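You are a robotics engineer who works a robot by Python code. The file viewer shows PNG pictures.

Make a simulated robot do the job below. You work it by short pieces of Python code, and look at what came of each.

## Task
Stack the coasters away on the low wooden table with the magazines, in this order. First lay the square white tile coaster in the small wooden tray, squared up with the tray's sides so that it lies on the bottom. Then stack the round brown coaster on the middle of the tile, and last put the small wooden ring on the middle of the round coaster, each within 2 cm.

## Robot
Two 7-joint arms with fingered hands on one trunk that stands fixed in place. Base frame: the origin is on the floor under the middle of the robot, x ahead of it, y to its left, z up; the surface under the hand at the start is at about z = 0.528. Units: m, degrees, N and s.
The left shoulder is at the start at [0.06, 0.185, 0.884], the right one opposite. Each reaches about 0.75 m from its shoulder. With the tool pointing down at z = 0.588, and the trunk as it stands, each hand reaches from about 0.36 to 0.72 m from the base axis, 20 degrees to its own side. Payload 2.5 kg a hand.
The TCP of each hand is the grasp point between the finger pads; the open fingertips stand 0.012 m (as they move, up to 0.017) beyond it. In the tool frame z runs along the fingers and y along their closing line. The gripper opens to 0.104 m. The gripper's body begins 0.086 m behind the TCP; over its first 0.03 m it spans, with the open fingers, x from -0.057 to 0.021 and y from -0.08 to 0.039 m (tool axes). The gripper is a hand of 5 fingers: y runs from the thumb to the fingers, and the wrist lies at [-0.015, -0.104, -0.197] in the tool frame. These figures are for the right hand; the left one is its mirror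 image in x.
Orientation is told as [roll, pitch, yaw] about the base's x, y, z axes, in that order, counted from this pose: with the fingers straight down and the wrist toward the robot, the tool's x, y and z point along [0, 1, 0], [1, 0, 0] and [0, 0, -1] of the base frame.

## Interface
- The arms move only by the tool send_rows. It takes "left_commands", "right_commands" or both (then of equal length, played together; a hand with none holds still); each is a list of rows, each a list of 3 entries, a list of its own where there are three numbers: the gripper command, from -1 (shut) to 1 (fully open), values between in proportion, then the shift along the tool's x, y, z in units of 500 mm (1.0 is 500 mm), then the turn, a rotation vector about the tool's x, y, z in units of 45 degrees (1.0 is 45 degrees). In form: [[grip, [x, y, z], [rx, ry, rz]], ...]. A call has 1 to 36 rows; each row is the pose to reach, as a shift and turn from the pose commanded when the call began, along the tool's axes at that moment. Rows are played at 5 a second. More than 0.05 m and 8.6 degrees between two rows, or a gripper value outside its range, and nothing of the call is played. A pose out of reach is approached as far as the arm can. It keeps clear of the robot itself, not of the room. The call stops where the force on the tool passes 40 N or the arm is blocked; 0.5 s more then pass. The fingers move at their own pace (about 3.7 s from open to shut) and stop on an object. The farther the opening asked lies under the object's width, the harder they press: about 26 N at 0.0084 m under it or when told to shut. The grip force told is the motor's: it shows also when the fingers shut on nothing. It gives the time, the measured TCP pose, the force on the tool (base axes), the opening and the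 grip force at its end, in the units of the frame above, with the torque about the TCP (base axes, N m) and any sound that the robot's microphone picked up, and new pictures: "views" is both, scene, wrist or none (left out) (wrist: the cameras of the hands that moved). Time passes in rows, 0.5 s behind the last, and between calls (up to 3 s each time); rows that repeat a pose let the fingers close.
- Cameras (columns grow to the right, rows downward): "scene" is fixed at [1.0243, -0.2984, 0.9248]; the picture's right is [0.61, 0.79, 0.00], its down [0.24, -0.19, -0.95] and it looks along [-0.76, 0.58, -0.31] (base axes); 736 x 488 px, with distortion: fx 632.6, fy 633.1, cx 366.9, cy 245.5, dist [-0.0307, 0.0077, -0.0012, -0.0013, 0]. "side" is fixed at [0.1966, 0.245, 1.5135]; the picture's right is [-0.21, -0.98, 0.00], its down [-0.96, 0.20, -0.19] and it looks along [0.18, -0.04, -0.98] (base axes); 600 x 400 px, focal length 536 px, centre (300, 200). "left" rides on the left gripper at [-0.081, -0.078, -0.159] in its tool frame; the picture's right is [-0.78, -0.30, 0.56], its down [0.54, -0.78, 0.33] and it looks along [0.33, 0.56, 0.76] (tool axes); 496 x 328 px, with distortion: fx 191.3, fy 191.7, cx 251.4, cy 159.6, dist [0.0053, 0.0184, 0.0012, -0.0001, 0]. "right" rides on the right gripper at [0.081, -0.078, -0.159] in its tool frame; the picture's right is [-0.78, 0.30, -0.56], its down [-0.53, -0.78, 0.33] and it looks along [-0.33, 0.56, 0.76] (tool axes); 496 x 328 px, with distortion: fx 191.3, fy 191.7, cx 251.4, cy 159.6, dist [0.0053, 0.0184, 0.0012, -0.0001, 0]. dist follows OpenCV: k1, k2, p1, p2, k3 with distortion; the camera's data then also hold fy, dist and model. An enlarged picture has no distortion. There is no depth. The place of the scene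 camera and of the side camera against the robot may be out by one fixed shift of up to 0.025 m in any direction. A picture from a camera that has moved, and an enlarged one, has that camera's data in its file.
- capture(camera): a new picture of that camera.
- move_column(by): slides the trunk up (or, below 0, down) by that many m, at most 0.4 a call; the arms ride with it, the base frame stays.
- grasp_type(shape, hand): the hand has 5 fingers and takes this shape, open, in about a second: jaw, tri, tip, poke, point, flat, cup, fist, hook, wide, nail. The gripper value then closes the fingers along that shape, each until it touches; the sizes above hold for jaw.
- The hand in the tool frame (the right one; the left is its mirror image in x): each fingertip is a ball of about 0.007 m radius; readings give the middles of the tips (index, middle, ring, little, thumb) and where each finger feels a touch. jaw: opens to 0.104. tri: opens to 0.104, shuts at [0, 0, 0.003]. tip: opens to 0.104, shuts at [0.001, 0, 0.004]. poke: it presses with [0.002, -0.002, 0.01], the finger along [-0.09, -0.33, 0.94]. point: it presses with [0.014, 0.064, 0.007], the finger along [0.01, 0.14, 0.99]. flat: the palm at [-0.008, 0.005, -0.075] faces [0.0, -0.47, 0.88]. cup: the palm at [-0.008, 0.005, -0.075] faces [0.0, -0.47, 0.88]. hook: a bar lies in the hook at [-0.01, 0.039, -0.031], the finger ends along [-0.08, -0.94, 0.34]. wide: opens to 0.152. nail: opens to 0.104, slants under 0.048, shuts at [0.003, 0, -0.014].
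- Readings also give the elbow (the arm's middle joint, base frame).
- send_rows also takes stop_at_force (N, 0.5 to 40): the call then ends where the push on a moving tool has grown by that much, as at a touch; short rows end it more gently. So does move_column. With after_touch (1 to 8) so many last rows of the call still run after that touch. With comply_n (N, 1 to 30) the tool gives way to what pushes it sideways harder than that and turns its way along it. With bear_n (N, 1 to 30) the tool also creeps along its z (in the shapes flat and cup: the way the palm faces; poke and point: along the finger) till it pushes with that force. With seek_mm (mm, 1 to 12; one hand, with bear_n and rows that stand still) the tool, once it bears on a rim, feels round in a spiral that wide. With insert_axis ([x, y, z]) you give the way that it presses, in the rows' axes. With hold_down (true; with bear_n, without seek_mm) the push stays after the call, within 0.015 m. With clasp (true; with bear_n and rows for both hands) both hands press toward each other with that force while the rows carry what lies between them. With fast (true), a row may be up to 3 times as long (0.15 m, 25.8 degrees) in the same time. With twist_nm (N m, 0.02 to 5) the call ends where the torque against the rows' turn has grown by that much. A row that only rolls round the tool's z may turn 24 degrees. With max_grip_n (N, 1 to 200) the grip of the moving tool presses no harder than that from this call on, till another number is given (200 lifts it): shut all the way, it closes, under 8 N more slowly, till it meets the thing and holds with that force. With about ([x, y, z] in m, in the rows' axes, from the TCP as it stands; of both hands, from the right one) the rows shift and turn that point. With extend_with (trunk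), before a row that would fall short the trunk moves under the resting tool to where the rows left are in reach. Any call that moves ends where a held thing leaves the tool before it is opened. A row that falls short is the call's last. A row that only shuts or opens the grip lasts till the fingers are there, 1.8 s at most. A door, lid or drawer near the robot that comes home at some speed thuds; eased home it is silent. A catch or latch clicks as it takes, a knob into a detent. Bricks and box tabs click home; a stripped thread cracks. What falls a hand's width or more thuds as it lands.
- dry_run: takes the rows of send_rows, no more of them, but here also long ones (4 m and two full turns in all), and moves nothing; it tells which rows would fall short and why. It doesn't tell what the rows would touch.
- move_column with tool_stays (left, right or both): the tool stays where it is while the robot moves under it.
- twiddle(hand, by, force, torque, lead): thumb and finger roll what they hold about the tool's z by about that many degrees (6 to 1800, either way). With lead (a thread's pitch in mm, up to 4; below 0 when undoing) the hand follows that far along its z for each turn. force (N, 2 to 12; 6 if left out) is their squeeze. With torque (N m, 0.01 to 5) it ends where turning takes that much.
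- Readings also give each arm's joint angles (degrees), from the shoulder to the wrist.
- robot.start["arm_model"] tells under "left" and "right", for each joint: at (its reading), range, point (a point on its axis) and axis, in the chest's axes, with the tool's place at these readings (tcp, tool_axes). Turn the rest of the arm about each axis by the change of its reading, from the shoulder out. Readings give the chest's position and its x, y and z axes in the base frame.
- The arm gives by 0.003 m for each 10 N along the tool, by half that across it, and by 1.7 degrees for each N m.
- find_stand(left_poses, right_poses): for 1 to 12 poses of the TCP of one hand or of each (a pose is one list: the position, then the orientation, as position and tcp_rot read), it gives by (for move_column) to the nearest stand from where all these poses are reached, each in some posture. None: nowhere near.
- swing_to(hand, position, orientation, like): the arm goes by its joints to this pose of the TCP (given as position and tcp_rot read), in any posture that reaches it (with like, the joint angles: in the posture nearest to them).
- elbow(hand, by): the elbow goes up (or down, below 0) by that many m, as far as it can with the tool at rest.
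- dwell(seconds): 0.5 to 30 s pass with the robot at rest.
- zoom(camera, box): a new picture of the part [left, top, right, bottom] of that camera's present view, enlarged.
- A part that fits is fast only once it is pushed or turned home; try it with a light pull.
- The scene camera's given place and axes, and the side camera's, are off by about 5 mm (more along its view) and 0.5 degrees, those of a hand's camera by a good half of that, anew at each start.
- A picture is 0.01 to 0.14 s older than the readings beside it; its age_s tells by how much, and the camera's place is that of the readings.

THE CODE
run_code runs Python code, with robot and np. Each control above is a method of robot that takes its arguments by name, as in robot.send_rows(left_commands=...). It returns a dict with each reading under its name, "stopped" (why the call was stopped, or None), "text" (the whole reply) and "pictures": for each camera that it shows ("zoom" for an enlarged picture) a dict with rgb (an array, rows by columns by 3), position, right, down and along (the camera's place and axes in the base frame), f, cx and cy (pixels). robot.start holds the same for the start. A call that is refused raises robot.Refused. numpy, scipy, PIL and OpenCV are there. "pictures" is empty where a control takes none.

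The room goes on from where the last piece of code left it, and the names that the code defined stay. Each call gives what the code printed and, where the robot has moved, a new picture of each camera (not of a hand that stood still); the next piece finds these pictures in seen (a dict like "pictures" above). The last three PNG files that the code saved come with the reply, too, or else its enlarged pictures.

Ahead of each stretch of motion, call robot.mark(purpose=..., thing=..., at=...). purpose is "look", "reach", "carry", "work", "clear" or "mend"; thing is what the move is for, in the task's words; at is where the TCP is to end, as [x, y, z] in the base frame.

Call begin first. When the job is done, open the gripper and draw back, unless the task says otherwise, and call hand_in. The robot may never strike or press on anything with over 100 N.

Request:
begin()

```text
The code runs in /workdir/runs/start0.
time: 0.0
left_position: [0.3126, 0.4256, 0.7248]
left_tcp_rot: [-0.1, 0.1, 0.0]
left_wrist_force: [-0.5, 0.2, 0.2]
left_ft_torque: [0.01, -0.01, -0.03]
left_opening: 0.1036
left_grip_force: 0.0
left_shape: jaw
left_fingertips: [[-0.0057, 0.0581, 0.0025], [0.0112, 0.0591, 0.0037], [0.0276, 0.0606, -0.0001], [0.0432, 0.0563, -0.0187], [0.0, -0.0585, 0.0019]]
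left_joint angles: [-21.7, 55.5, 60.9, 120.4, 73.9, -96.4, -0.6]
left_elbow: [0.0182, 0.4156, 0.7536]
right_position: [0.4526, 0.0829, 0.8245]
right_tcp_rot: [0.0, 0.1, -0.2]
right_wrist_force: [-0.3, -1.4, 0.6]
right_ft_torque: [-0.01, -0.02, 0.0]
right_opening: 0.1036
right_grip_force: 0.0
right_shape: jaw
right_fingertips: [[0.0061, 0.0579, 0.0028], [-0.0115, 0.0586, 0.0031], [-0.0279, 0.0589, 0.0004], [-0.0429, 0.0571, -0.019], [0.0007, -0.0589, 0.002]]
right_joint angles: [112.3, 4.4, -85.8, 88.5, -104.8, 92.5, -96.6]
right_elbow: [0.3095, -0.1852, 0.9898]
trunk travel left (down, up): [-0.439, 0.411]
chest position: [0.002, 0.0023, 0.8845]
chest axes: [[1.0, 0.0, -0.0028], [0.0, 1.0, -0.0023], [0.0028, 0.0023, 1.0]]
at 0 s; pictures: scene, right, left, side
```

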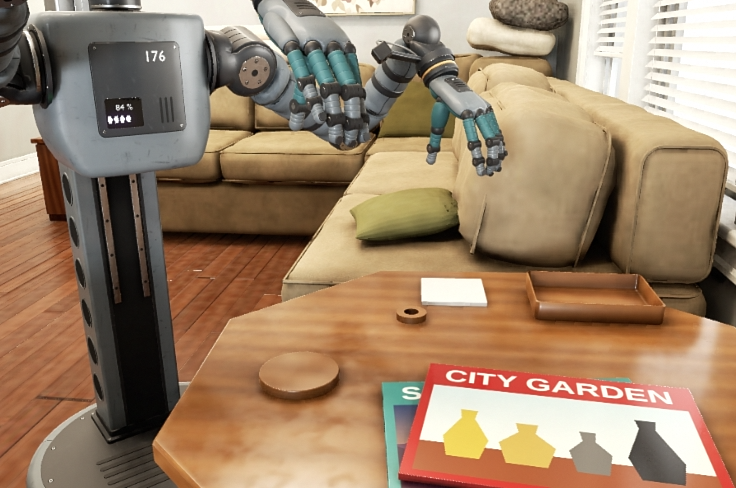

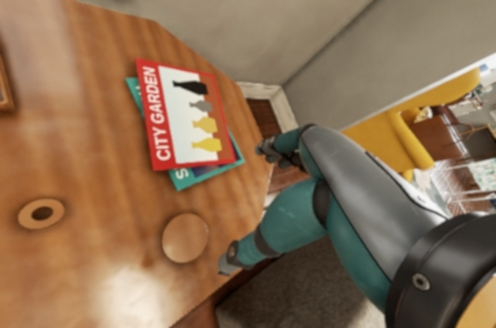

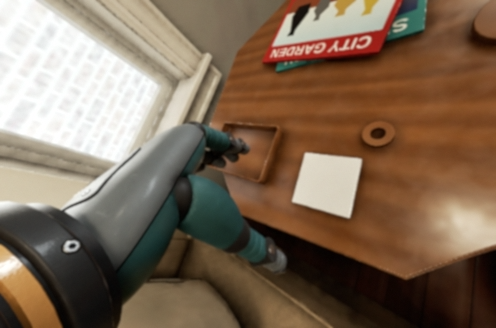

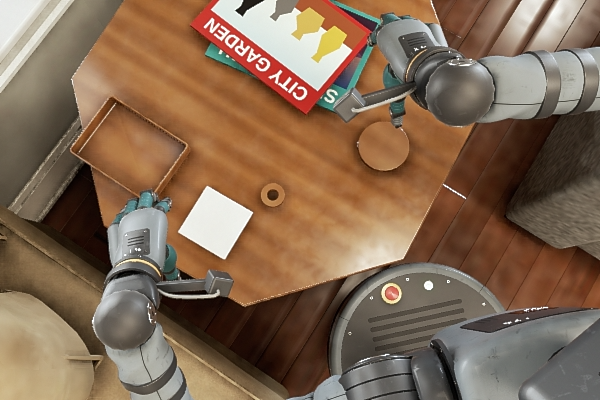

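```python
import json
from PIL import Image
S=robot.start
print([k for k in S])
for k,p in S['pictures'].items():
    print(k,{a:(b if a!='rgb' else b.shape) for a,b in p.items()})
print(S['arm_model'])
z1=robot.zoom(camera='side',box=[60,85,210,215])
z2=robot.zoom(camera='side',box=[165,165,305,270])
z3=robot.zoom(camera='side',box=[335,105,435,185])
for z in (z1,z2,z3):
    print({a:(b if a!='rgb' else b.shape) for a,b in z['pictures']['zoom'].items()}); print(z['text'])
```

```text
['stopped', 'text', 'time', 'left_position', 'left_tcp_rot', 'left_wrist_force', 'left_ft_torque', 'left_opening', 'left_grip_force', 'left_shape', 'left_fingertips', 'left_joint angles', 'left_elbow', 'right_position', 'right_tcp_rot', 'right_wrist_force', 'right_ft_torque', 'right_opening', 'right_grip_force', 'right_shape', 'right_fingertips', 'right_joint angles', 'right_elbow', 'trunk travel left (down, up)', 'chest position', 'chest axes', 'pictures', 'arm_model']
scene {'position': array([ 1.0243, -0.2984,  0.9248]), 'right': array([0.6073, 0.7945, 0.    ]), 'down': array([ 0.2437, -0.1863, -0.9518]), 'along': array([-0.7562,  0.578 , -0.3068]), 'f': 632.6, 'cx': 366.9, 'cy': 245.5, 'fy': 633.1, 'dist': array([-0.0307,  0.0077, -0.0012, -0.0013,  0.    ]), 'model': 'radial', 'age_s': 0.017, 'rgb': (488, 736, 3)}
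right {'position': array([0.374 , 0.1643, 0.9831]), 'right': array([ 0.2963, -0.7761,  0.5568]), 'down': array([-0.7787, -0.5339, -0.3297]), 'along': array([ 0.5531, -0.3358, -0.7625]), 'f': 191.3, 'cx': 251.4, 'cy': 159.6, 'fy': 191.7, 'dist': array([ 0.0053,  0.0184,  0.0012, -0.0001,  0.    ]), 'model': 'radial', 'age_s': 0.039, 'rgb': (328, 496, 3)}
left {'position': array([0.2364, 0.3465, 0.8826]), 'right': array([-0.2986, -0.7769, -0.5544]), 'down': array([-0.7768,  0.5353, -0.3318]), 'along': array([ 0.5545,  0.3316, -0.7633]), 'f': 191.3, 'cx': 251.4, 'cy': 159.6, 'fy': 191.7, 'dist': array([ 0.0053,  0.0184,  0.0012, -0.0001,  0.    ]), 'model': 'radial', 'age_s': 0.03, 'rgb': (328, 496, 3)}
side {'position': array([0.1966, 0.245 , 1.5135]), 'right': array([-0.2079, -0.9781,  0.    ]), 'down': array([-0.9608,  0.2042, -0.1874]), 'along': array([ 0.1833, -0.039 , -0.9823]), 'f': 535.9, 'cx': 300.0, 'cy': 200.0, 'age_s': 0.026, 'rgb': (400, 600, 3)}
{'left': {'at': [-21.7, 55.51, 60.88, 120.39, 73.89, -96.38, -0.62], 'range': [[-66.0, 170.0], [-23.0, 147.0], [-147.0, 147.0], [2.0, 144.0], [-164.0, 164.0], [-115.0, 115.0], [-172.0, 172.0]], 'point': [[0.0576, 0.1227, 0.0004], [0.0576, 0.1829, 0.0006], [0.0407, 0.2498, -0.042], [0.0158, 0.4157, -0.1313], [0.0785, 0.4356, -0.079], [0.204, 0.437, 0.0406], [0.2373, 0.4371, -0.0032]], 'axis': [[0.0, -1.0, -0.0023], [0.9302, 0.0009, -0.3671], [0.2079, -0.8255, 0.5247], [0.6654, -0.2739, -0.6945], [-0.7237, -0.0081, -0.6901], [0.0084, -1.0, 0.003], [-0.6054, -0.0028, 0.7959]], 'slides': [False, False, False, False, False, False, False], 'tcp': [0.3093, 0.4227, -0.1562], 'tool_axes': [[0.0002, 1.0, 0.0036], [1.0, -0.0002, 0.0045], [0.0045, 0.0036, -1.0]]}, 'right': {'at': [112.32, 4.37, -85.82, 88.51, -104.81, 92.54, -96.58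], 'range': [[-66.0, 170.0], [-23.0, 147.0], [-147.0, 147.0], [2.0, 144.0], [-164.0, 164.0], [-115.0, 115.0], [-172.0, 172.0]], 'point': [[0.0576, -0.1269, -0.0002], [0.0576, -0.1871, -0.0003], [0.1322, -0.1933, 0.0305], [0.3072, -0.188, 0.1045], [0.331, -0.1091, 0.121], [0.3425, 0.0629, 0.1398], [0.3757, 0.063, 0.096]], 'axis': [[0.0, -1.0, -0.0023], [0.3823, 0.0022, -0.924], [0.9214, -0.077, 0.381], [-0.3864, -0.0748, 0.9193], [0.0662, 0.9919, 0.1085], [-0.7906, 0.1185, -0.6007], [0.6052, 0.002, -0.7961]], 'slides': [False, False, False, False, False, False, False], 'tcp': [0.4478, 0.0785, -0.057], 'tool_axes': [[0.0019, 1.0, 0.004], [1.0, -0.0019, 0.0042], [0.0042, 0.004, -1.0]]}}
{'position': array([0.1966, 0.245 , 1.5135]), 'right': array([-0.2079, -0.9781,  0.    ]), 'down': array([-0.9608,  0.2042, -0.1874]), 'along': array([ 0.1833, -0.039 , -0.9823]), 'f': 1649.0, 'cx': 807.7, 'cy': 353.8, 'age_s': 0.026, 'rgb': (400, 600, 3)}
3.08 times; it has an f, cx and cy of its own
{'position': array([0.1966, 0.245 , 1.5135]), 'right': array([-0.2079, -0.9781,  0.    ]), 'down': array([-0.9608,  0.2042, -0.1874]), 'along': array([ 0.1833, -0.039 , -0.9823]), 'f': 2041.6, 'cx': 547.6, 'cy': 133.3, 'age_s': 0.026, 'rgb': (400, 600, 3)}
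3.81 times; it has an f, cx and cy of its own
{'position': array([0.1966, 0.245 , 1.5135]), 'right': array([-0.2079, -0.9781,  0.    ]), 'down': array([-0.9608,  0.2042, -0.1874]), 'along': array([ 0.1833, -0.039 , -0.9823]), 'f': 2679.7, 'cx': -125.0, 'cy': 475.0, 'age_s': 0.026, 'rgb': (400, 600, 3)}
5.00 times; it has an f, cx and cy of its own
at 0 s; pictures: 002_zoom.png, 003_zoom.png, 004_zoom.png
```

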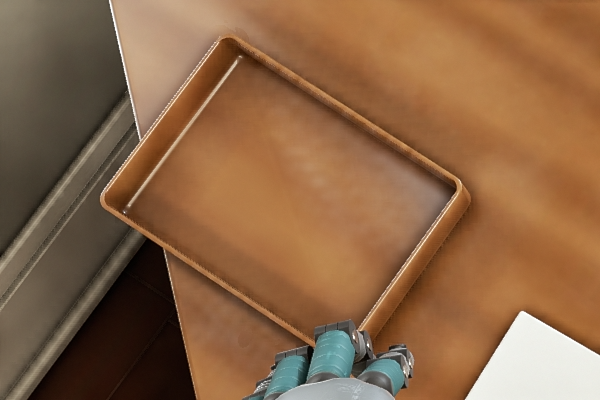

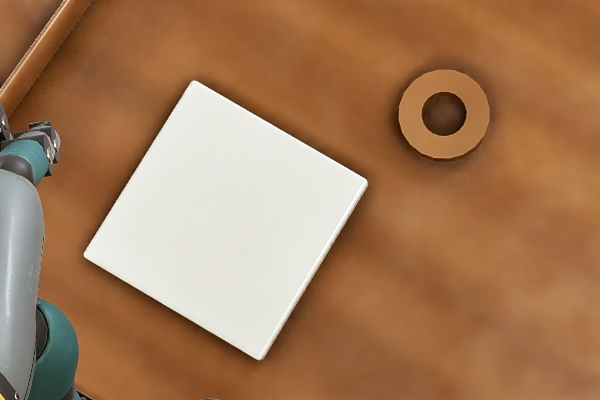

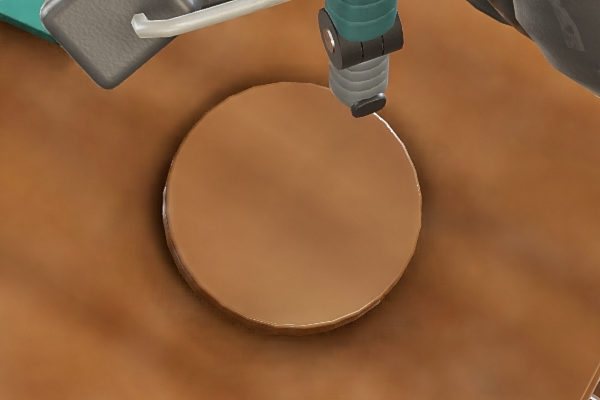

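```python
s1=robot.zoom(camera='scene',box=[515,250,675,340])
s2=robot.zoom(camera='scene',box=[385,255,505,335])
s3=robot.zoom(camera='scene',box=[240,335,360,415])
for z in (s1,s2,s3):
    print({a:(b if a!='rgb' else b.shape) for a,b in z['pictures']['zoom'].items()}); print(z['text'])
```

```text
{'position': array([ 1.0243, -0.2984,  0.9248]), 'right': array([0.6073, 0.7945, 0.    ]), 'down': array([ 0.2437, -0.1863, -0.9518]), 'along': array([-0.7562,  0.578 , -0.3068]), 'f': 2861.4, 'cx': -671.9, 'cy': 16.8, 'age_s': 0.017, 'rgb': (486, 736, 3)}
4.52 times; it has an f, cx and cy of its own
{'position': array([ 1.0243, -0.2984,  0.9248]), 'right': array([0.6073, 0.7945, 0.    ]), 'down': array([ 0.2437, -0.1863, -0.9518]), 'along': array([-0.7562,  0.578 , -0.3068]), 'f': 3834.5, 'cx': -107.0, 'cy': -57.6, 'age_s': 0.017, 'rgb': (486, 736, 3)}
6.06 times; it has an f, cx and cy of its own
{'position': array([ 1.0243, -0.2984,  0.9248]), 'right': array([0.6073, 0.7945, 0.    ]), 'down': array([ 0.2437, -0.1863, -0.9518]), 'along': array([-0.7562,  0.578 , -0.3068]), 'f': 3818.8, 'cx': 772.5, 'cy': -540.3, 'age_s': 0.017, 'rgb': (486, 736, 3)}
6.04 times; it has an f, cx and cy of its own
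at 0 s; pictures: 005_zoom.png, 006_zoom.png, 007_zoom.png
```

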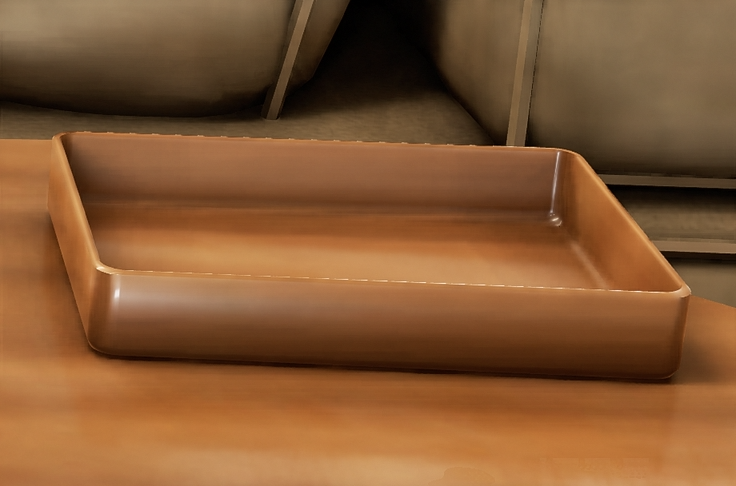

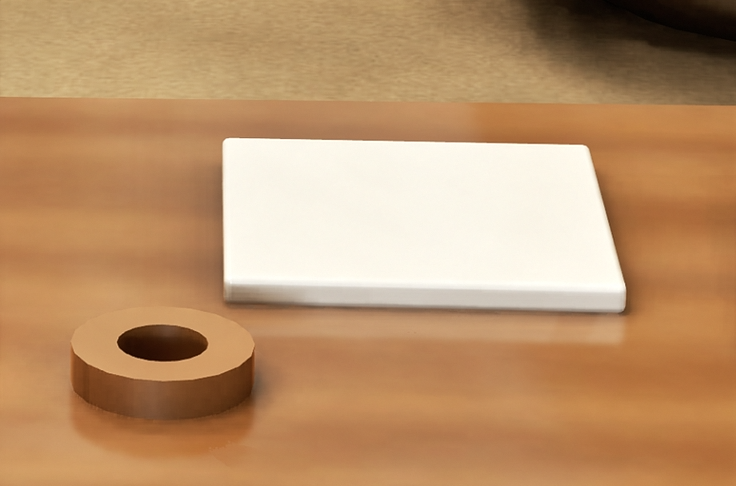

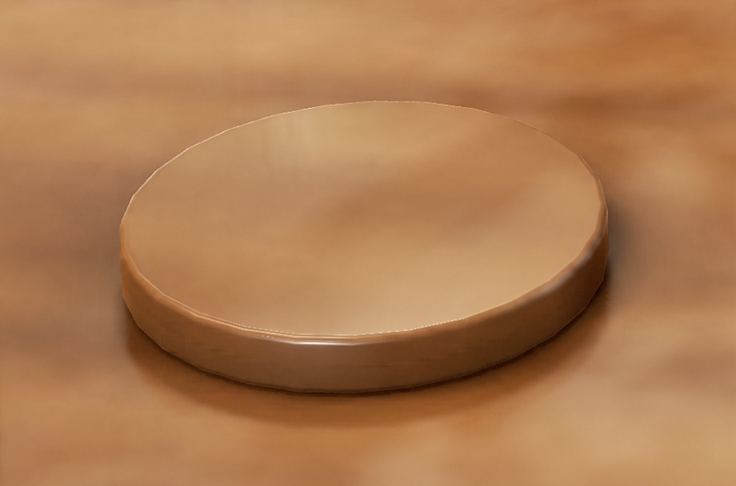

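```python
l1=robot.zoom(camera='left',box=[270,110,420,230])
l2=robot.zoom(camera='left',box=[190,105,310,195])
r1=robot.zoom(camera='right',box=[0,160,230,300])
for z in (l1,l2,r1):
    print({a:(b if a!='rgb' else b.shape) for a,b in z['pictures']['zoom'].items()}); print(z['text'])
```

```text
{'position': array([0.2364, 0.3465, 0.8826]), 'right': array([-0.2986, -0.7769, -0.5544]), 'down': array([-0.7768,  0.5353, -0.3318]), 'along': array([ 0.5545,  0.3316, -0.7633]), 'f': 518.7, 'cx': -2.6, 'cy': 134.2, 'age_s': 0.03, 'rgb': (324, 496, 3)}
2.71 times; it has an f, cx and cy of its own
{'position': array([0.2364, 0.3465, 0.8826]), 'right': array([-0.2986, -0.7769, -0.5544]), 'down': array([-0.7768,  0.5353, -0.3318]), 'along': array([ 0.5545,  0.3316, -0.7633]), 'f': 690.7, 'cx': 253.1, 'cy': 196.6, 'age_s': 0.03, 'rgb': (324, 496, 3)}
3.61 times; it has an f, cx and cy of its own
{'position': array([0.374 , 0.1643, 0.9831]), 'right': array([ 0.2963, -0.7761,  0.5568]), 'down': array([-0.7787, -0.5339, -0.3297]), 'along': array([ 0.5531, -0.3358, -0.7625]), 'f': 436.1, 'cx': 544.2, 'cy': 4.0, 'age_s': 0.039, 'rgb': (324, 496, 3)}
2.28 times; it has an f, cx and cy of its own
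at 0 s; pictures: 008_zoom.png, 009_zoom.png, 010_zoom.png
```

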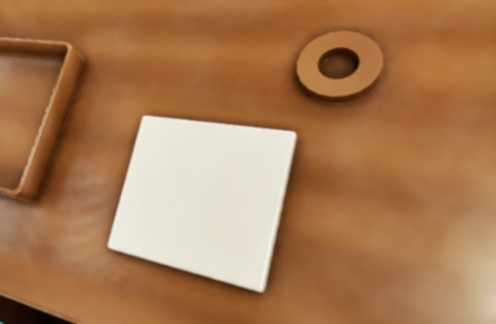

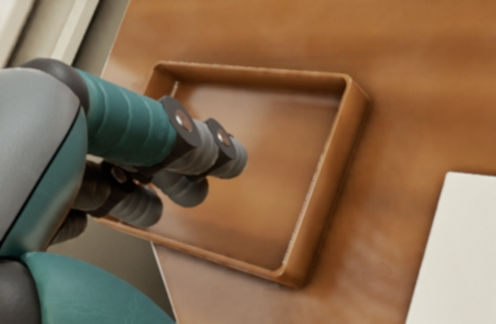

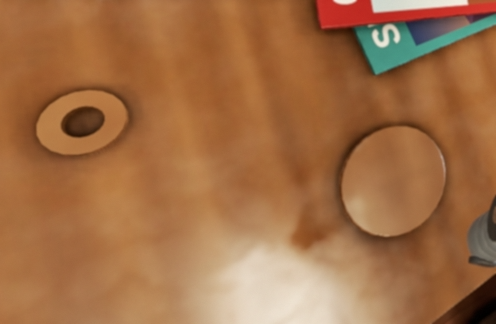

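```python
import cv2
np.set_printoptions(precision=4,suppress=True)
def P(z): return z['pictures']['zoom']
def ray(c,u,v):
    f=c['f']; fy=c.get('fy',f)
    if 'dist' in c and c['dist'] is not None:
        K=np.array([[f,0,c['cx']],[0,fy,c['cy']],[0,0,1]])
        x,y=cv2.undistortPoints(np.array([[[u,v]]],float),K,np.array(c['dist'],float))[0,0]
    else: x,y=(u-c['cx'])/f,(v-c['cy'])/fy
    d=np.array(c['along'])+x*np.array(c['right'])+y*np.array(c['down'])
    return np.array(c['position'],float),d/np.linalg.norm(d)
def bp(c,u,v,z):
    o,d=ray(c,u,v); return o+d*(z-o[2])/d[2]
def proj(c,p):
    q=np.array(p)-c['position']; x=q@c['right'];y=q@c['down'];w=q@c['along']
    x=x/w;y=y/w
    if 'dist' in c and c['dist'] is not None:
        k1,k2,p1,p2,k3=c['dist']; r2=x*x+y*y; k=1+k1*r2+k2*r2*r2+k3*r2**3
        x,y=x*k+2*p1*x*y+p2*(r2+2*x*x), y*k+p1*(r2+2*y*y)+2*p2*x*y
    return np.array([c['cx']+c['f']*x,c['cy']+c.get('fy',c['f'])*y]).T
def tri(obs):
    A=np.zeros((3,3));b=np.zeros(3);rs=[ray(*o) for o in obs]
    for o,d in rs:
        M=np.eye(3)-np.outer(d,d);A+=M;b+=M@o
    p=np.linalg.solve(A,b)
    return p,np.array([np.linalg.norm(np.cross(p-o,d)) for o,d in rs])
# tile top corners: A (near tray, ring side), B (ring side), C (robot side), D
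tile={'A':[(P(z2),193,79),(P(s2),626,290),(P(l1),143,115)],
'B':[(P(z2),367,180),(P(s2),224,281),(P(l1),296,131)],
'C':[(P(z2),259,360),(P(s2),223,137),(P(l1),262,292)],
'D':[(P(z2),82,256),(P(s2),588,145),(P(l1),107,246)],
'ring':[(P(z2),444,113.5),(P(s2),162.5,342.5),(P(l1),339,63),(P(r1),82.5,121.5)],
'round':[(P(z3),294,204),(P(s3),364,217),(P(r1),394,180)],
'trayNE':[(P(z1),465,183),(P(s1),100,272),(P(l2),352,74)],
'trayN':[(P(z1),225,31),(P(s1),693,294),(P(l2),156,60)],
'trayW':[(P(z1),98,204),(P(s1),575,148)],
'trayS':[(P(s1),52,131),(P(l2),282,279)],
}
for k,o in tile.items():
    print(k,*tri(o))
    zz=0.535 if k in 'ABCD' else (0.54 if k in('ring','round') else 0.555)
    for ob in o: print('    ',bp(*ob,zz))
```

```text
A [0.4327 0.3774 0.5462] [0.0105 0.006  0.0105]
     [0.4419 0.3706 0.535 ]
     [0.4114 0.4086 0.535 ]
     [0.4279 0.3824 0.535 ]
B [0.3663 0.3043 0.5461] [0.0104 0.0047 0.0099]
     [0.3748 0.2968 0.535 ]
     [0.3439 0.33   0.535 ]
     [0.361  0.3082 0.535 ]
C [0.2928 0.3702 0.5492] [0.0098 0.004  0.0094]
     [0.3    0.3639 0.535 ]
     [0.2652 0.4008 0.535 ]
     [0.2867 0.3762 0.535 ]
D [0.359  0.4428 0.549 ] [0.009  0.0053 0.0093]
     [0.3669 0.4384 0.535 ]
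     [0.333 0.479 0.535]
     [0.3547 0.4498 0.535 ]
ring [0.3875 0.264  0.5492] [0.0137 0.0048 0.0083 0.0056]
     [0.3983 0.2536 0.54  ]
     [0.3723 0.2838 0.54  ]
     [0.3834 0.2663 0.54  ]
     [0.3831 0.2695 0.54  ]
round [0.4373 0.0436 0.5508] [0.0125 0.004  0.0115]
     [0.4472 0.0302 0.54  ]
     [0.4242 0.0557 0.54  ]
     [0.4297 0.0486 0.54  ]
trayNE [0.5102 0.3936 0.5681] [0.0103 0.0069 0.011 ]
     [0.5211 0.3875 0.555 ]
     [0.4856 0.434  0.555 ]
     [0.5079 0.3989 0.555 ]
trayN [0.6349 0.5182 0.5684] [0.0091 0.0089 0.012 ]
     [0.6475 0.5153 0.555 ]
     [0.6138 0.5718 0.555 ]
     [0.6329 0.5236 0.555 ]
trayW [0.549  0.6    0.5782] [0.004 0.004]
     [0.5541 0.6059 0.555 ]
     [0.5174 0.6679 0.555 ]
trayS [0.4126 0.4901 0.5675] [0.0058 0.0058]
     [0.3885 0.5291 0.555 ]
     [0.4146 0.4904 0.555 ]
at 0 s; pictures: none, as the robot has not moved
```

```python
h1=robot.zoom(camera='scene',box=[410,105,520,185])
h2=robot.zoom(camera='scene',box=[270,85,380,160])
h3=robot.zoom(camera='left',box=[180,110,320,290])
for z in (h1,h2,h3):
    print({a:(b if a!='rgb' else b.shape) for a,b in z['pictures']['zoom'].items()}); print(z['text'])
from scipy.spatial.transform import Rotation as Rot
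R0=np.array([[0,1,0],[1,0,0],[0,0,-1.]]).T
def Rof(rpy): return Rot.from_euler('xyz',rpy,degrees=True).as_matrix()@R0
def tips(r,h): return np.array(r[h+'_position'])+np.array(r[h+'_fingertips'])@Rof(r[h+'_tcp_rot']).T
def draw(c,pts,name,rad=None,sc=1):
    im=np.ascontiguousarray(c['rgb']).copy()
    if sc!=1: im=cv2.resize(im,None,fx=sc,fy=sc,interpolation=cv2.INTER_CUBIC)
    for p in pts:
        u=proj(c,p)*sc
        rr=2 if rad is None else int(rad*c['f']*sc/((p-c['position'])@c['along']))
        cv2.circle(im,(int(round(u[0])),int(round(u[1]))),abs(rr),(255,0,0),1)
    Image.fromarray(im).save(name)
draw(P(h1),tips(S,'left'),'a.png',0.007)
draw(P(h2),tips(S,'right'),'b.png',0.007)
draw(P(h3),tips(S,'left'),'c.png',0.007,2)
```

```text
{'position': array([ 1.0243, -0.2984,  0.9248]), 'right': array([0.6073, 0.7945, 0.    ]), 'down': array([ 0.2437, -0.1863, -0.9518]), 'along': array([-0.7562,  0.578 , -0.3068]), 'f': 3830.6, 'cx': -227.9, 'cy': 852.2, 'age_s': 0.017, 'rgb': (486, 736, 3)}
6.06 times; it has an f, cx and cy of its own
{'position': array([ 1.0243, -0.2984,  0.9248]), 'right': array([0.6073, 0.7945, 0.    ]), 'down': array([ 0.2437, -0.1863, -0.9518]), 'along': array([-0.7562,  0.578 , -0.3068]), 'f': 4095.8, 'cx': 639.2, 'cy': 1039.5, 'age_s': 0.017, 'rgb': (486, 736, 3)}
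6.47 times; it has an f, cx and cy of its own
{'position': array([0.2364, 0.3465, 0.8826]), 'right': array([-0.2986, -0.7769, -0.5544]), 'down': array([-0.7768,  0.5353, -0.3318]), 'along': array([ 0.5545,  0.3316, -0.7633]), 'f': 347.4, 'cx': 250.4, 'cy': 89.9, 'age_s': 0.03, 'rgb': (324, 496, 3)}
1.82 times; it has an f, cx and cy of its own
at 0 s; pictures: a.png, b.png, c.png
```

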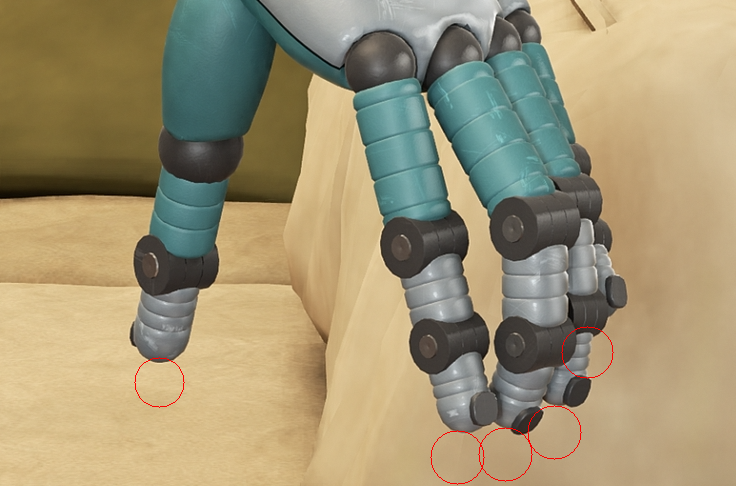

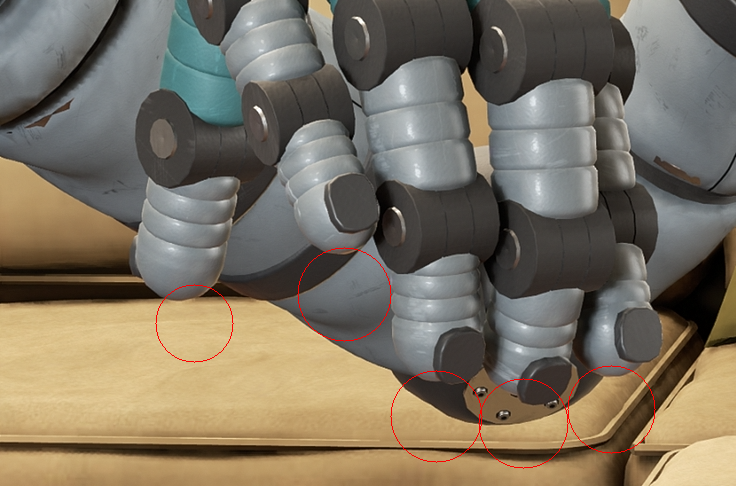

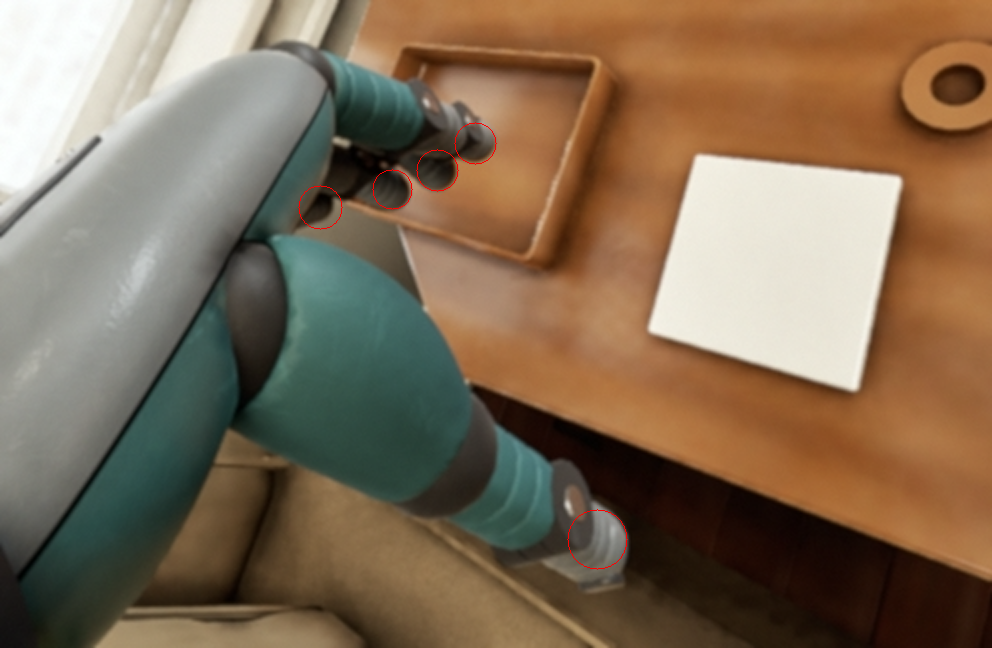

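```python
from scipy.optimize import least_squares
def adj(c,dt,dr):
    c=dict(c); R=Rot.from_rotvec(dr).as_matrix()
    c['position']=np.array(c['position'])+dt
    for k in('right','down','along'): c[k]=R@np.array(c[k])
    return c
def camname(c):
    for k,p in S['pictures'].items():
        if np.allclose(p['position'],c['position'],atol=1e-3): return k
tl,trr=tips(S,'left'),tips(S,'right')
known=[(P(h1),160,337,tl[4]),(P(h1),461,406,tl[0]),(P(h2),180,258,trr[4]),(P(h2),336,208,trr[3]),(P(h2),434,338,trr[2]),(P(h2),613,334,trr[0]),
(P(h3),236.5,71,tl[0]),(P(h3),218.5,84.5,tl[1]),(P(h3),195.5,93.5,tl[2]),(P(h3),298.5,271,tl[4]),(P(z3),358,85,trr[4])]
names=list(tile); cams=['scene','side','left','right']
def unpack(x):
    sh=x[:3]; C={}
    for i,k in enumerate(cams):
        v=x[3+6*i:9+6*i]; C[k]=(v[:3]+(sh if i<2 else 0),v[3:])
    pts=x[27:].reshape(-1,3); return C,dict(zip(names,pts))
def res(x):
    C,pts=unpack(x); r=list(x[:3]/0.015)
    for i in range(4):
        v=x[3+6*i:9+6*i]; s=1 if i<2 else .55
        r+=list(v[:3]/(0.004*s))+list(v[3:]/(np.radians(.4)*s))
    def e(c,u,v,p,sig):
        cc=adj(c,*C[camname(c)]); d=(p-cc['position'])@cc['along']
        return list((proj(cc,p)-[u,v])/cc['f']*d/sig)
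    for k in names:
        for c,u,v in tile[k]: r+=e(c,u,v,pts[k],0.002 if 'tray' in k else 0.0007)
    for c,u,v,p in known: r+=e(c,u,v,p,0.001)
    zt=np.mean([pts[k][2] for k in 'ABCD'])
    r+=[(pts[k][2]-zt)/0.0003 for k in 'ABCD']
    r+=[(pts['ring'][2]-zt-0.005)/0.001,(pts['round'][2]-zt-0.005)/0.001]
    tk=[k for k in names if 'tray' in k]; zr=np.mean([pts[k][2] for k in tk])
    r+=[(pts[k][2]-zr)/0.0003 for k in tk]
    return np.array(r)
x0=np.concatenate([np.zeros(27)]+[tri(tile[k])[0] for k in names])
sol=least_squares(res,x0,x_scale=1e-3); C,pts=unpack(sol.x)
print(sol.cost)
for k in C: print(k,C[k][0],np.degrees(C[k][1]))
for k in pts: print(k,pts[k])
for a,b in ['BA','CD','BC','AD']:
    d=pts[b]-pts[a]; print(a,b,np.linalg.norm(d),np.degrees(np.arctan2(d[1],d[0])))
for a,b in [('trayNE','trayN'),('trayS','trayW'),('trayNE','trayS'),('trayN','trayW')]:
    d=pts[b]-pts[a]; print(a,b,np.linalg.norm(d),np.degrees(np.arctan2(d[1],d[0])))
cov=np.linalg.inv(sol.jac.T@sol.jac); print(np.sqrt(np.diag(cov))[27:].reshape(-1,3))
```

```text
14.076818204512133
scene [-0.0084  0.0037 -0.0129] [-0.4891  0.3403 -0.2864]
side [-0.0023  0.0086 -0.0097] [0.3075 0.4489 0.1412]
left [ 0.001   0.0004 -0.0021] [ 0.0462 -0.1828  0.2668]
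right [ 0.0023 -0.0008 -0.0002] [-0.0793 -0.1791  0.1849]
A [0.4288 0.3837 0.5356]
B [0.3625 0.31   0.5356]
C [0.2884 0.3769 0.5357]
D [0.355  0.4504 0.5357]
ring [0.3861 0.2679 0.5394]
round [0.4342 0.0475 0.5402]
trayNE [0.5062 0.4    0.5578]
trayN [0.6304 0.5253 0.5578]
trayW [0.5394 0.616  0.5578]
trayS [0.4141 0.4904 0.5578]
B A 0.09913907616143817 48.02133186258681
C D 0.0992745645634578 47.789439272334
B C 0.09984855127819409 137.9201973995886
A D 0.09944710667450296 137.84219073286408
trayNE trayN 0.17651727888255508 45.24964950531581
trayS trayW 0.17743644447682258 45.04134164162124
trayNE trayS 0.1290907795747425 135.51624265890814
trayN trayW 0.12844467688655337 135.1080900898942
[[0.0009 0.0009 0.0011]
 [0.0008 0.0008 0.0011]
 [0.0008 0.0009 0.0011]
 [0.0008 0.001  0.0011]
 [0.0009 0.0008 0.0012]
 [0.0011 0.001  0.0013]
 [0.0016 0.0015 0.0015]
 [0.0017 0.0018 0.0015]
 [0.0019 0.0023 0.0015]
 [0.0018 0.002  0.0015]]
at 0 s; pictures: none, as the robot has not moved
```

```python
def A(c): return adj(c,*C[camname(c)])
def rect(cx,cy,z,a,b,yaw):
    u=np.array([np.cos(np.radians(yaw)),np.sin(np.radians(yaw)),0]);v=np.array([-u[1],u[0],0]);c=np.array([cx,cy,z])
    return np.array([c+u*a/2*i+v*b/2*j for i,j in[(1,1),(1,-1),(-1,-1),(-1,1)]])
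def circ(cx,cy,z,r): 
    t=np.linspace(0,2*np.pi,60,endpoint=False); return np.c_[cx+r*np.cos(t),cy+r*np.sin(t),z+0*t]
def ov(c,polys,sc=1):
    im=np.ascontiguousarray(c['rgb']).copy()
    if sc!=1: im=cv2.resize(im,None,fx=sc,fy=sc,interpolation=cv2.INTER_CUBIC)
    cols=[(0,0,255),(0,255,0),(0,255,255),(255,0,255)]
    for i,pl in enumerate(polys):
        uv=np.array([proj(c,p) for p in pl])*sc
        cv2.polylines(im,[np.round(uv*16).astype(np.int32)],True,cols[i%4],1,cv2.LINE_AA,4)
    return im
def stack(ims,name,cols=2):
    h=max(i.shape[0] for i in ims);w=max(i.shape[1] for i in ims);n=(len(ims)+cols-1)//cols
    o=np.zeros((h*n,w*cols,3),np.uint8)
    for k,i in enumerate(ims): o[(k//cols)*h:(k//cols)*h+i.shape[0],(k%cols)*w:(k%cols)*w+i.shape[1]]=i
    Image.fromarray(o).save(name)
TR=(0.5225,0.5079)
tray=[rect(*TR,0.5578,.180,.132,45.2),rect(*TR,0.5578,.172,.124,45.2),rect(*TR,0.5325,.172,.124,45.2),rect(*TR,0.5285,.180,.132,45.2)]
stack([ov(A(P(z1)),tray),ov(A(P(s1)),tray),ov(A(P(l2)),tray,1.45)],'a.png')
TI=(0.3587,0.3803)
til=[rect(*TI,0.5356,.101,.101,47.9),rect(*TI,0.5285,.101,.101,47.9),circ(0.3861,0.2679,0.5394,0.022),circ(0.3861,0.2679,0.5285,0.022)]
rd=[circ(0.4342,0.0475,0.5402,0.0475),circ(0.4342,0.0475,0.5285,0.0475)]
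stack([ov(A(P(z2)),til),ov(A(P(s2)),til),ov(A(P(z3)),rd),ov(A(P(s3)),rd)],'b.png')
```

```text
at 0 s; pictures: a.png, b.png
```

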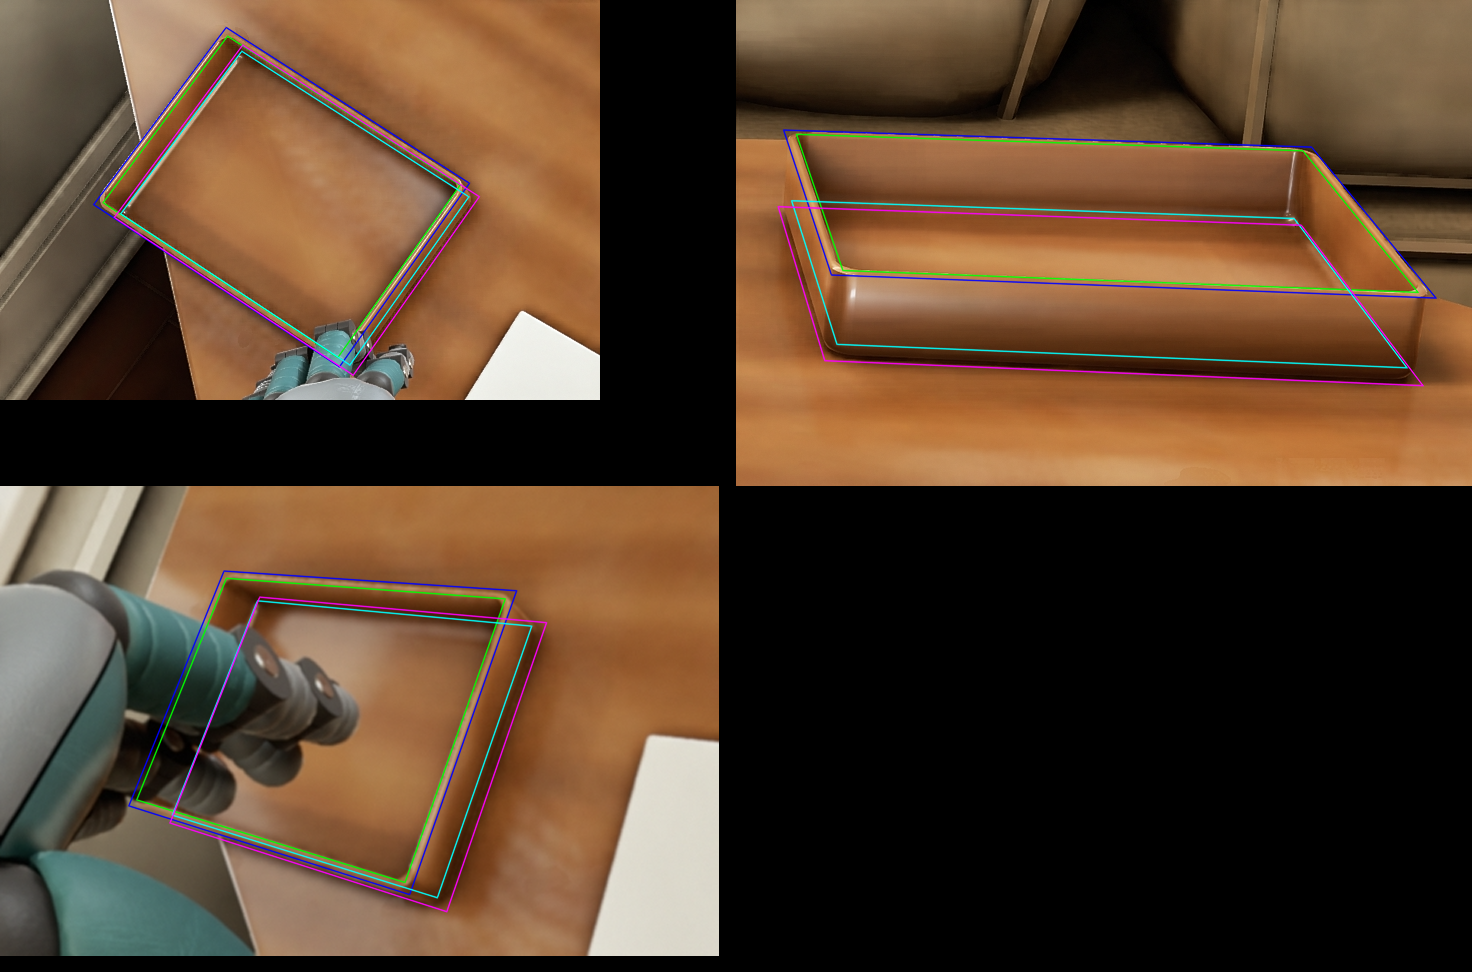

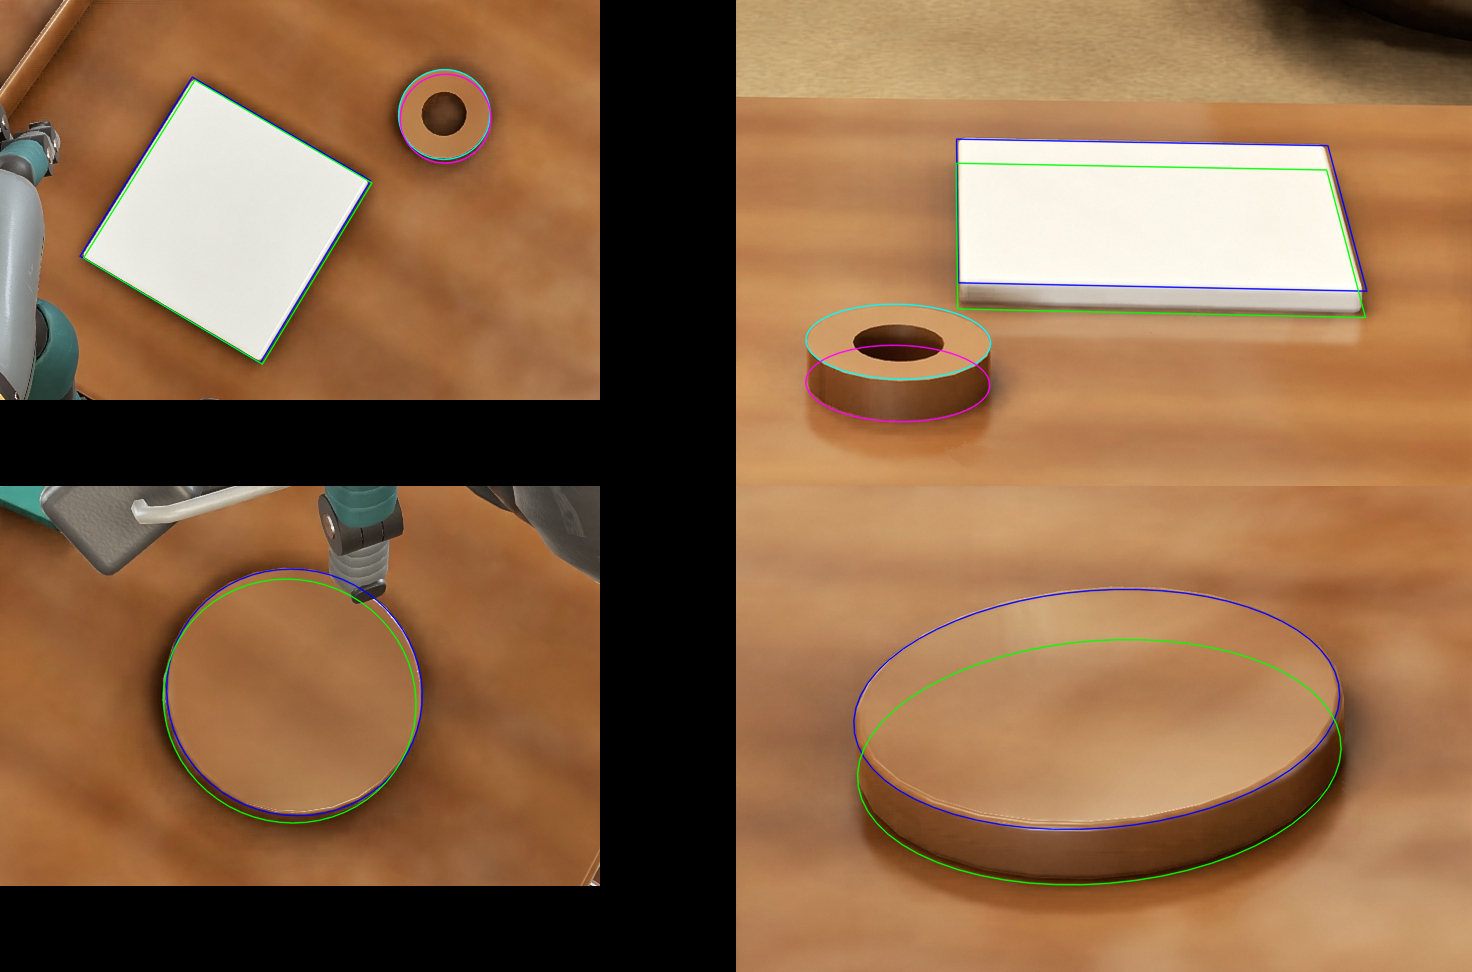

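```python
from scipy.interpolate import PchipInterpolator
from scipy.spatial.transform import Slerp
last=S
def pose(h,r=None):
    r=r or last; return np.array(r[h+'_position'],float),Rof(r[h+'_tcp_rot'])
def gv(w,full=0.152): return float(np.clip(-1+2*w/full,-1,1))
def row(p0,Ra,p,R,g):
    return [float(g),[float(a) for a in Ra.T@(p-p0)/0.5],[float(a) for a in np.degrees(Rot.from_matrix(Ra.T@R).as_rotvec())/45]]
def bez(ctrl,t):
    c=np.array(ctrl,float)
    while len(c)>1: c=c[:-1]*(1-t)+c[1:]*t
    return c[0]
def path(h,ctrl,R1,g,n,rs=(0,1),g0=None,gs=(0,1),start=None,ease=True):
    p0,Ra=start or pose(h); ctrl=[p0]+[np.array(c,float) for c in ctrl]
    T=np.linspace(0,1,400); Q=np.array([bez(ctrl,t) for t in T]); L=np.r_[0,np.cumsum(np.linalg.norm(np.diff(Q,axis=0),axis=1))]
    sl=Slerp([0,1],Rot.from_matrix([Ra,R1])); rows=[];ps=[]
    for i in range(1,n+1):
        u=i/n; s=(0.5-0.5*np.cos(np.pi*u)) if ease else u
        p=bez(ctrl,np.interp(s*L[-1],L,T)) if L[-1]>1e-6 else p0
        sr=np.clip((s-rs[0])/(rs[1]-rs[0]),0,1)
        gg=g if g0 is None else g0+(g-g0)*np.clip((s-gs[0])/(gs[1]-gs[0]),0,1)
        rows.append(row(p0,Ra,p,sl(sr).as_matrix(),gg)); ps.append(p)
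    return rows,np.array(ps)
def steps(rows):
    a=np.array([[0,0,0]]+[r[1] for r in rows])*.5;b=np.array([[0,0,0]]+[r[2] for r in rows])*45
    return np.linalg.norm(np.diff(a,axis=0),axis=1).max(),np.linalg.norm(np.diff(b,axis=0),axis=1).max()
def show(r,h='left'):
    global last; last=r
    print('\n'.join(l for l in r['text'].split('\n') if not l.startswith('right' if h=='left' else 'zzz')))
    print('tips world\n',tips(r,'left'))
for nm,ps in dict(tile=[[*TI,0.538,0,0,47.9],[*TI,0.60,0,0,47.9]],tray=[[*TR,0.542,0,0,45.2],[*TR,0.61,0,0,45.2]],
   rd0=[[.4342,.0475,.538,0,0,0]],rd30=[[.4342,.0475,.538,0,0,-30]],rd45=[[.4342,.0475,.538,0,0,45]],ring=[[.3861,.2679,.538,0,0,30]]).items():
    print(nm,robot.find_stand(left_poses=ps)['text'])
rows,ps=path('left',[[*TI,0.68],[*TI,0.575]],Rof([0,0,47.9]),gv(.118),11)
print(steps(rows)); print(robot.dry_run(left_commands=rows)['text'])
p0,Ra=pose('left')
allr=[row(p0,Ra,np.array(p),Rof([0,0,y]),1) for p,y in [([*TI,.575],47.9),([*TI,.538],47.9),([*TI,.6],47.9),([*TR,.6],45.2),([*TR,.542],45.2),([*TR,.61],45.2),([.4342,.0475,.6],0),([.4342,.0475,.538],0)]]
print(robot.dry_run(left_commands=allr)['text'])
```

```text
tile by: 0.0
tray by: -0.1
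rd0 by: 0.0
rd30 by: 0.0
rd45 by: 0.0
ring by: 0.0
(np.float64(0.024183436278204413), np.float64(6.81689629383014))
every row is in reach
left fingertips at the last pose, as now bent (base frame): [[0.402, 0.419, 0.573], [0.39, 0.431, 0.572], [0.378, 0.444, 0.576], [0.365, 0.451, 0.595], [0.319, 0.337, 0.573]]
every row is in reach
left fingertips at the last pose, as now bent (base frame): [[0.492, 0.041, 0.535], [0.493, 0.058, 0.534], [0.494, 0.075, 0.538], [0.491, 0.09, 0.557], [0.375, 0.047, 0.536]]
at 0 s; pictures: scene, side
```

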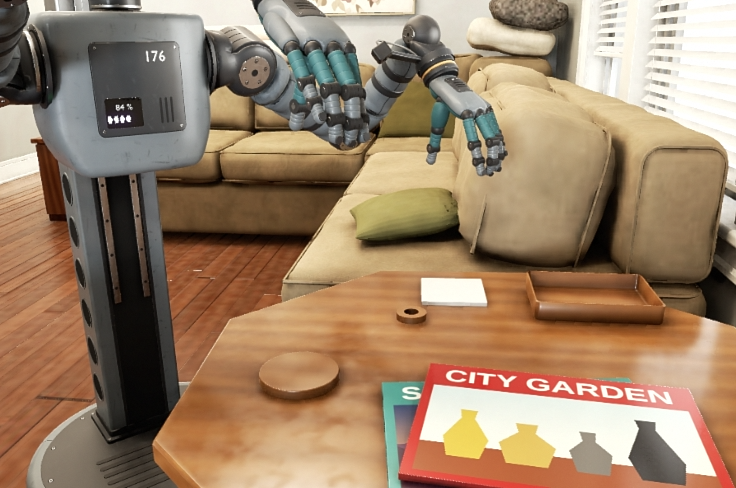

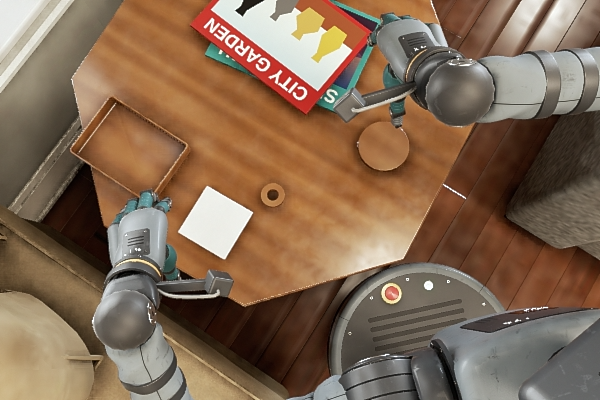

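```python
def fk(h,q,chest=None):
    m=S['arm_model'][h]; R=np.eye(3);t=np.zeros(3); J=[]
    for a,p,q0,qi in zip(m['axis'],m['point'],m['at'],q):
        a=np.array(a);p=np.array(p); J.append(R@p+t)
        Ri=Rot.from_rotvec(a/np.linalg.norm(a)*np.radians(qi-q0)).as_matrix()
        t=R@(p-Ri@p)+t; R=R@Ri
    c=np.array(S['chest position']) if chest is None else chest; Cx=np.array(S['chest axes']).T
    return c+Cx@(R@np.array(m['tcp'])+t),Cx@R@np.array(m['tool_axes']).T,c+np.array(J)@Cx.T
def ik(h,p,R,q0,chest=None):
    rg=np.array(S['arm_model'][h]['range'])
    def f(q):
        a,b,_=fk(h,q,chest); return np.r_[(a-p)*1000,np.degrees(Rot.from_matrix(R.T@b).as_rotvec())*3,(q-q0)*0.01]
    s=least_squares(f,np.clip(q0,rg[:,0]+.1,rg[:,1]-.1),bounds=(rg[:,0],rg[:,1])); return s.x,np.abs(s.fun[:6]).max()
q=np.array(S['left_joint angles'])
for p,y in [([*TI,.575],47.9),([*TI,.538],47.9),([*TI,.6],47.9),([*TR,.6],45.2),([*TR,.542],45.2),([*TR,.61],45.2),([.4342,.0475,.6],0),([.4342,.0475,.538],0),([.4342,.0475,.538],-20),([.4342,.0475,.538],20),([*TR,.6],45.2),([.3861,.2679,.538],30)]:
    q,e=ik('left',np.array(p),Rof([0,0,y]),q); print(p,y,q.round(0),round(e,2),fk('left',q)[2][3].round(3))
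for z in (.542,.58,.61): print(z,robot.find_stand(left_poses=[[*TR,z,0,0,45.2]])['text'])
```

```text
[0.3587, 0.3803, 0.575] 47.9 [ -7.  31.  16. 125.   8. -96.  46.] 0.0 [0.05  0.331 0.656]
[0.3587, 0.3803, 0.538] 47.9 [-10.  29.  14. 121.   5. -88.  47.] 0.0 [0.036 0.321 0.651]
[0.3587, 0.3803, 0.6] 47.9 [  -4.   33.   17.  128.   11. -102.   45.] 0.0 [0.063 0.338 0.661]
[0.5225, 0.5079, 0.6] 45.2 [ 39.  37.   5.  64.  11. -75.  24.] 0.0 [0.21  0.349 0.731]
[0.5225, 0.5079, 0.542] 45.2 [ 36.  35.   5.  57.   9. -65.  25.] 0.0 [0.206 0.34  0.717]
[0.5225, 0.5079, 0.61] 45.2 [ 40.  37.   5.  65.  11. -77.  24.] 0.0 [0.212 0.351 0.734]
[0.4342, 0.0475, 0.6] 0 [  24.    8.  -35.  117.   -1. -102.   35.] 0.0 [0.185 0.21  0.646]
[0.4342, 0.0475, 0.538] 0 [ 18.  10. -37. 111.  -4. -89.  38.] 0.0 [0.156 0.221 0.634]
[0.4342, 0.0475, 0.538] -20 [ 20.  18. -36. 111.  14. -81.  22.] 0.0 [0.162 0.256 0.644]
[0.4342, 0.0475, 0.538] 20 [ 18.   3. -39. 106. -18. -98.  54.] 0.0 [0.159 0.186 0.633]
[0.5225, 0.5079, 0.6] 45.2 [ 39.  41.  -1.  64.  16. -74.  28.] 0.0 [0.204 0.362 0.738]
[0.3861, 0.2679, 0.538] 30 [ -4.  29.  -7. 125.   3. -90.  48.] 0.0 [0.064 0.316 0.647]
0.542 by: -0.1
0.58 by: -0.1
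0.61 by: -0.1
at 0 s; pictures: scene, side
```

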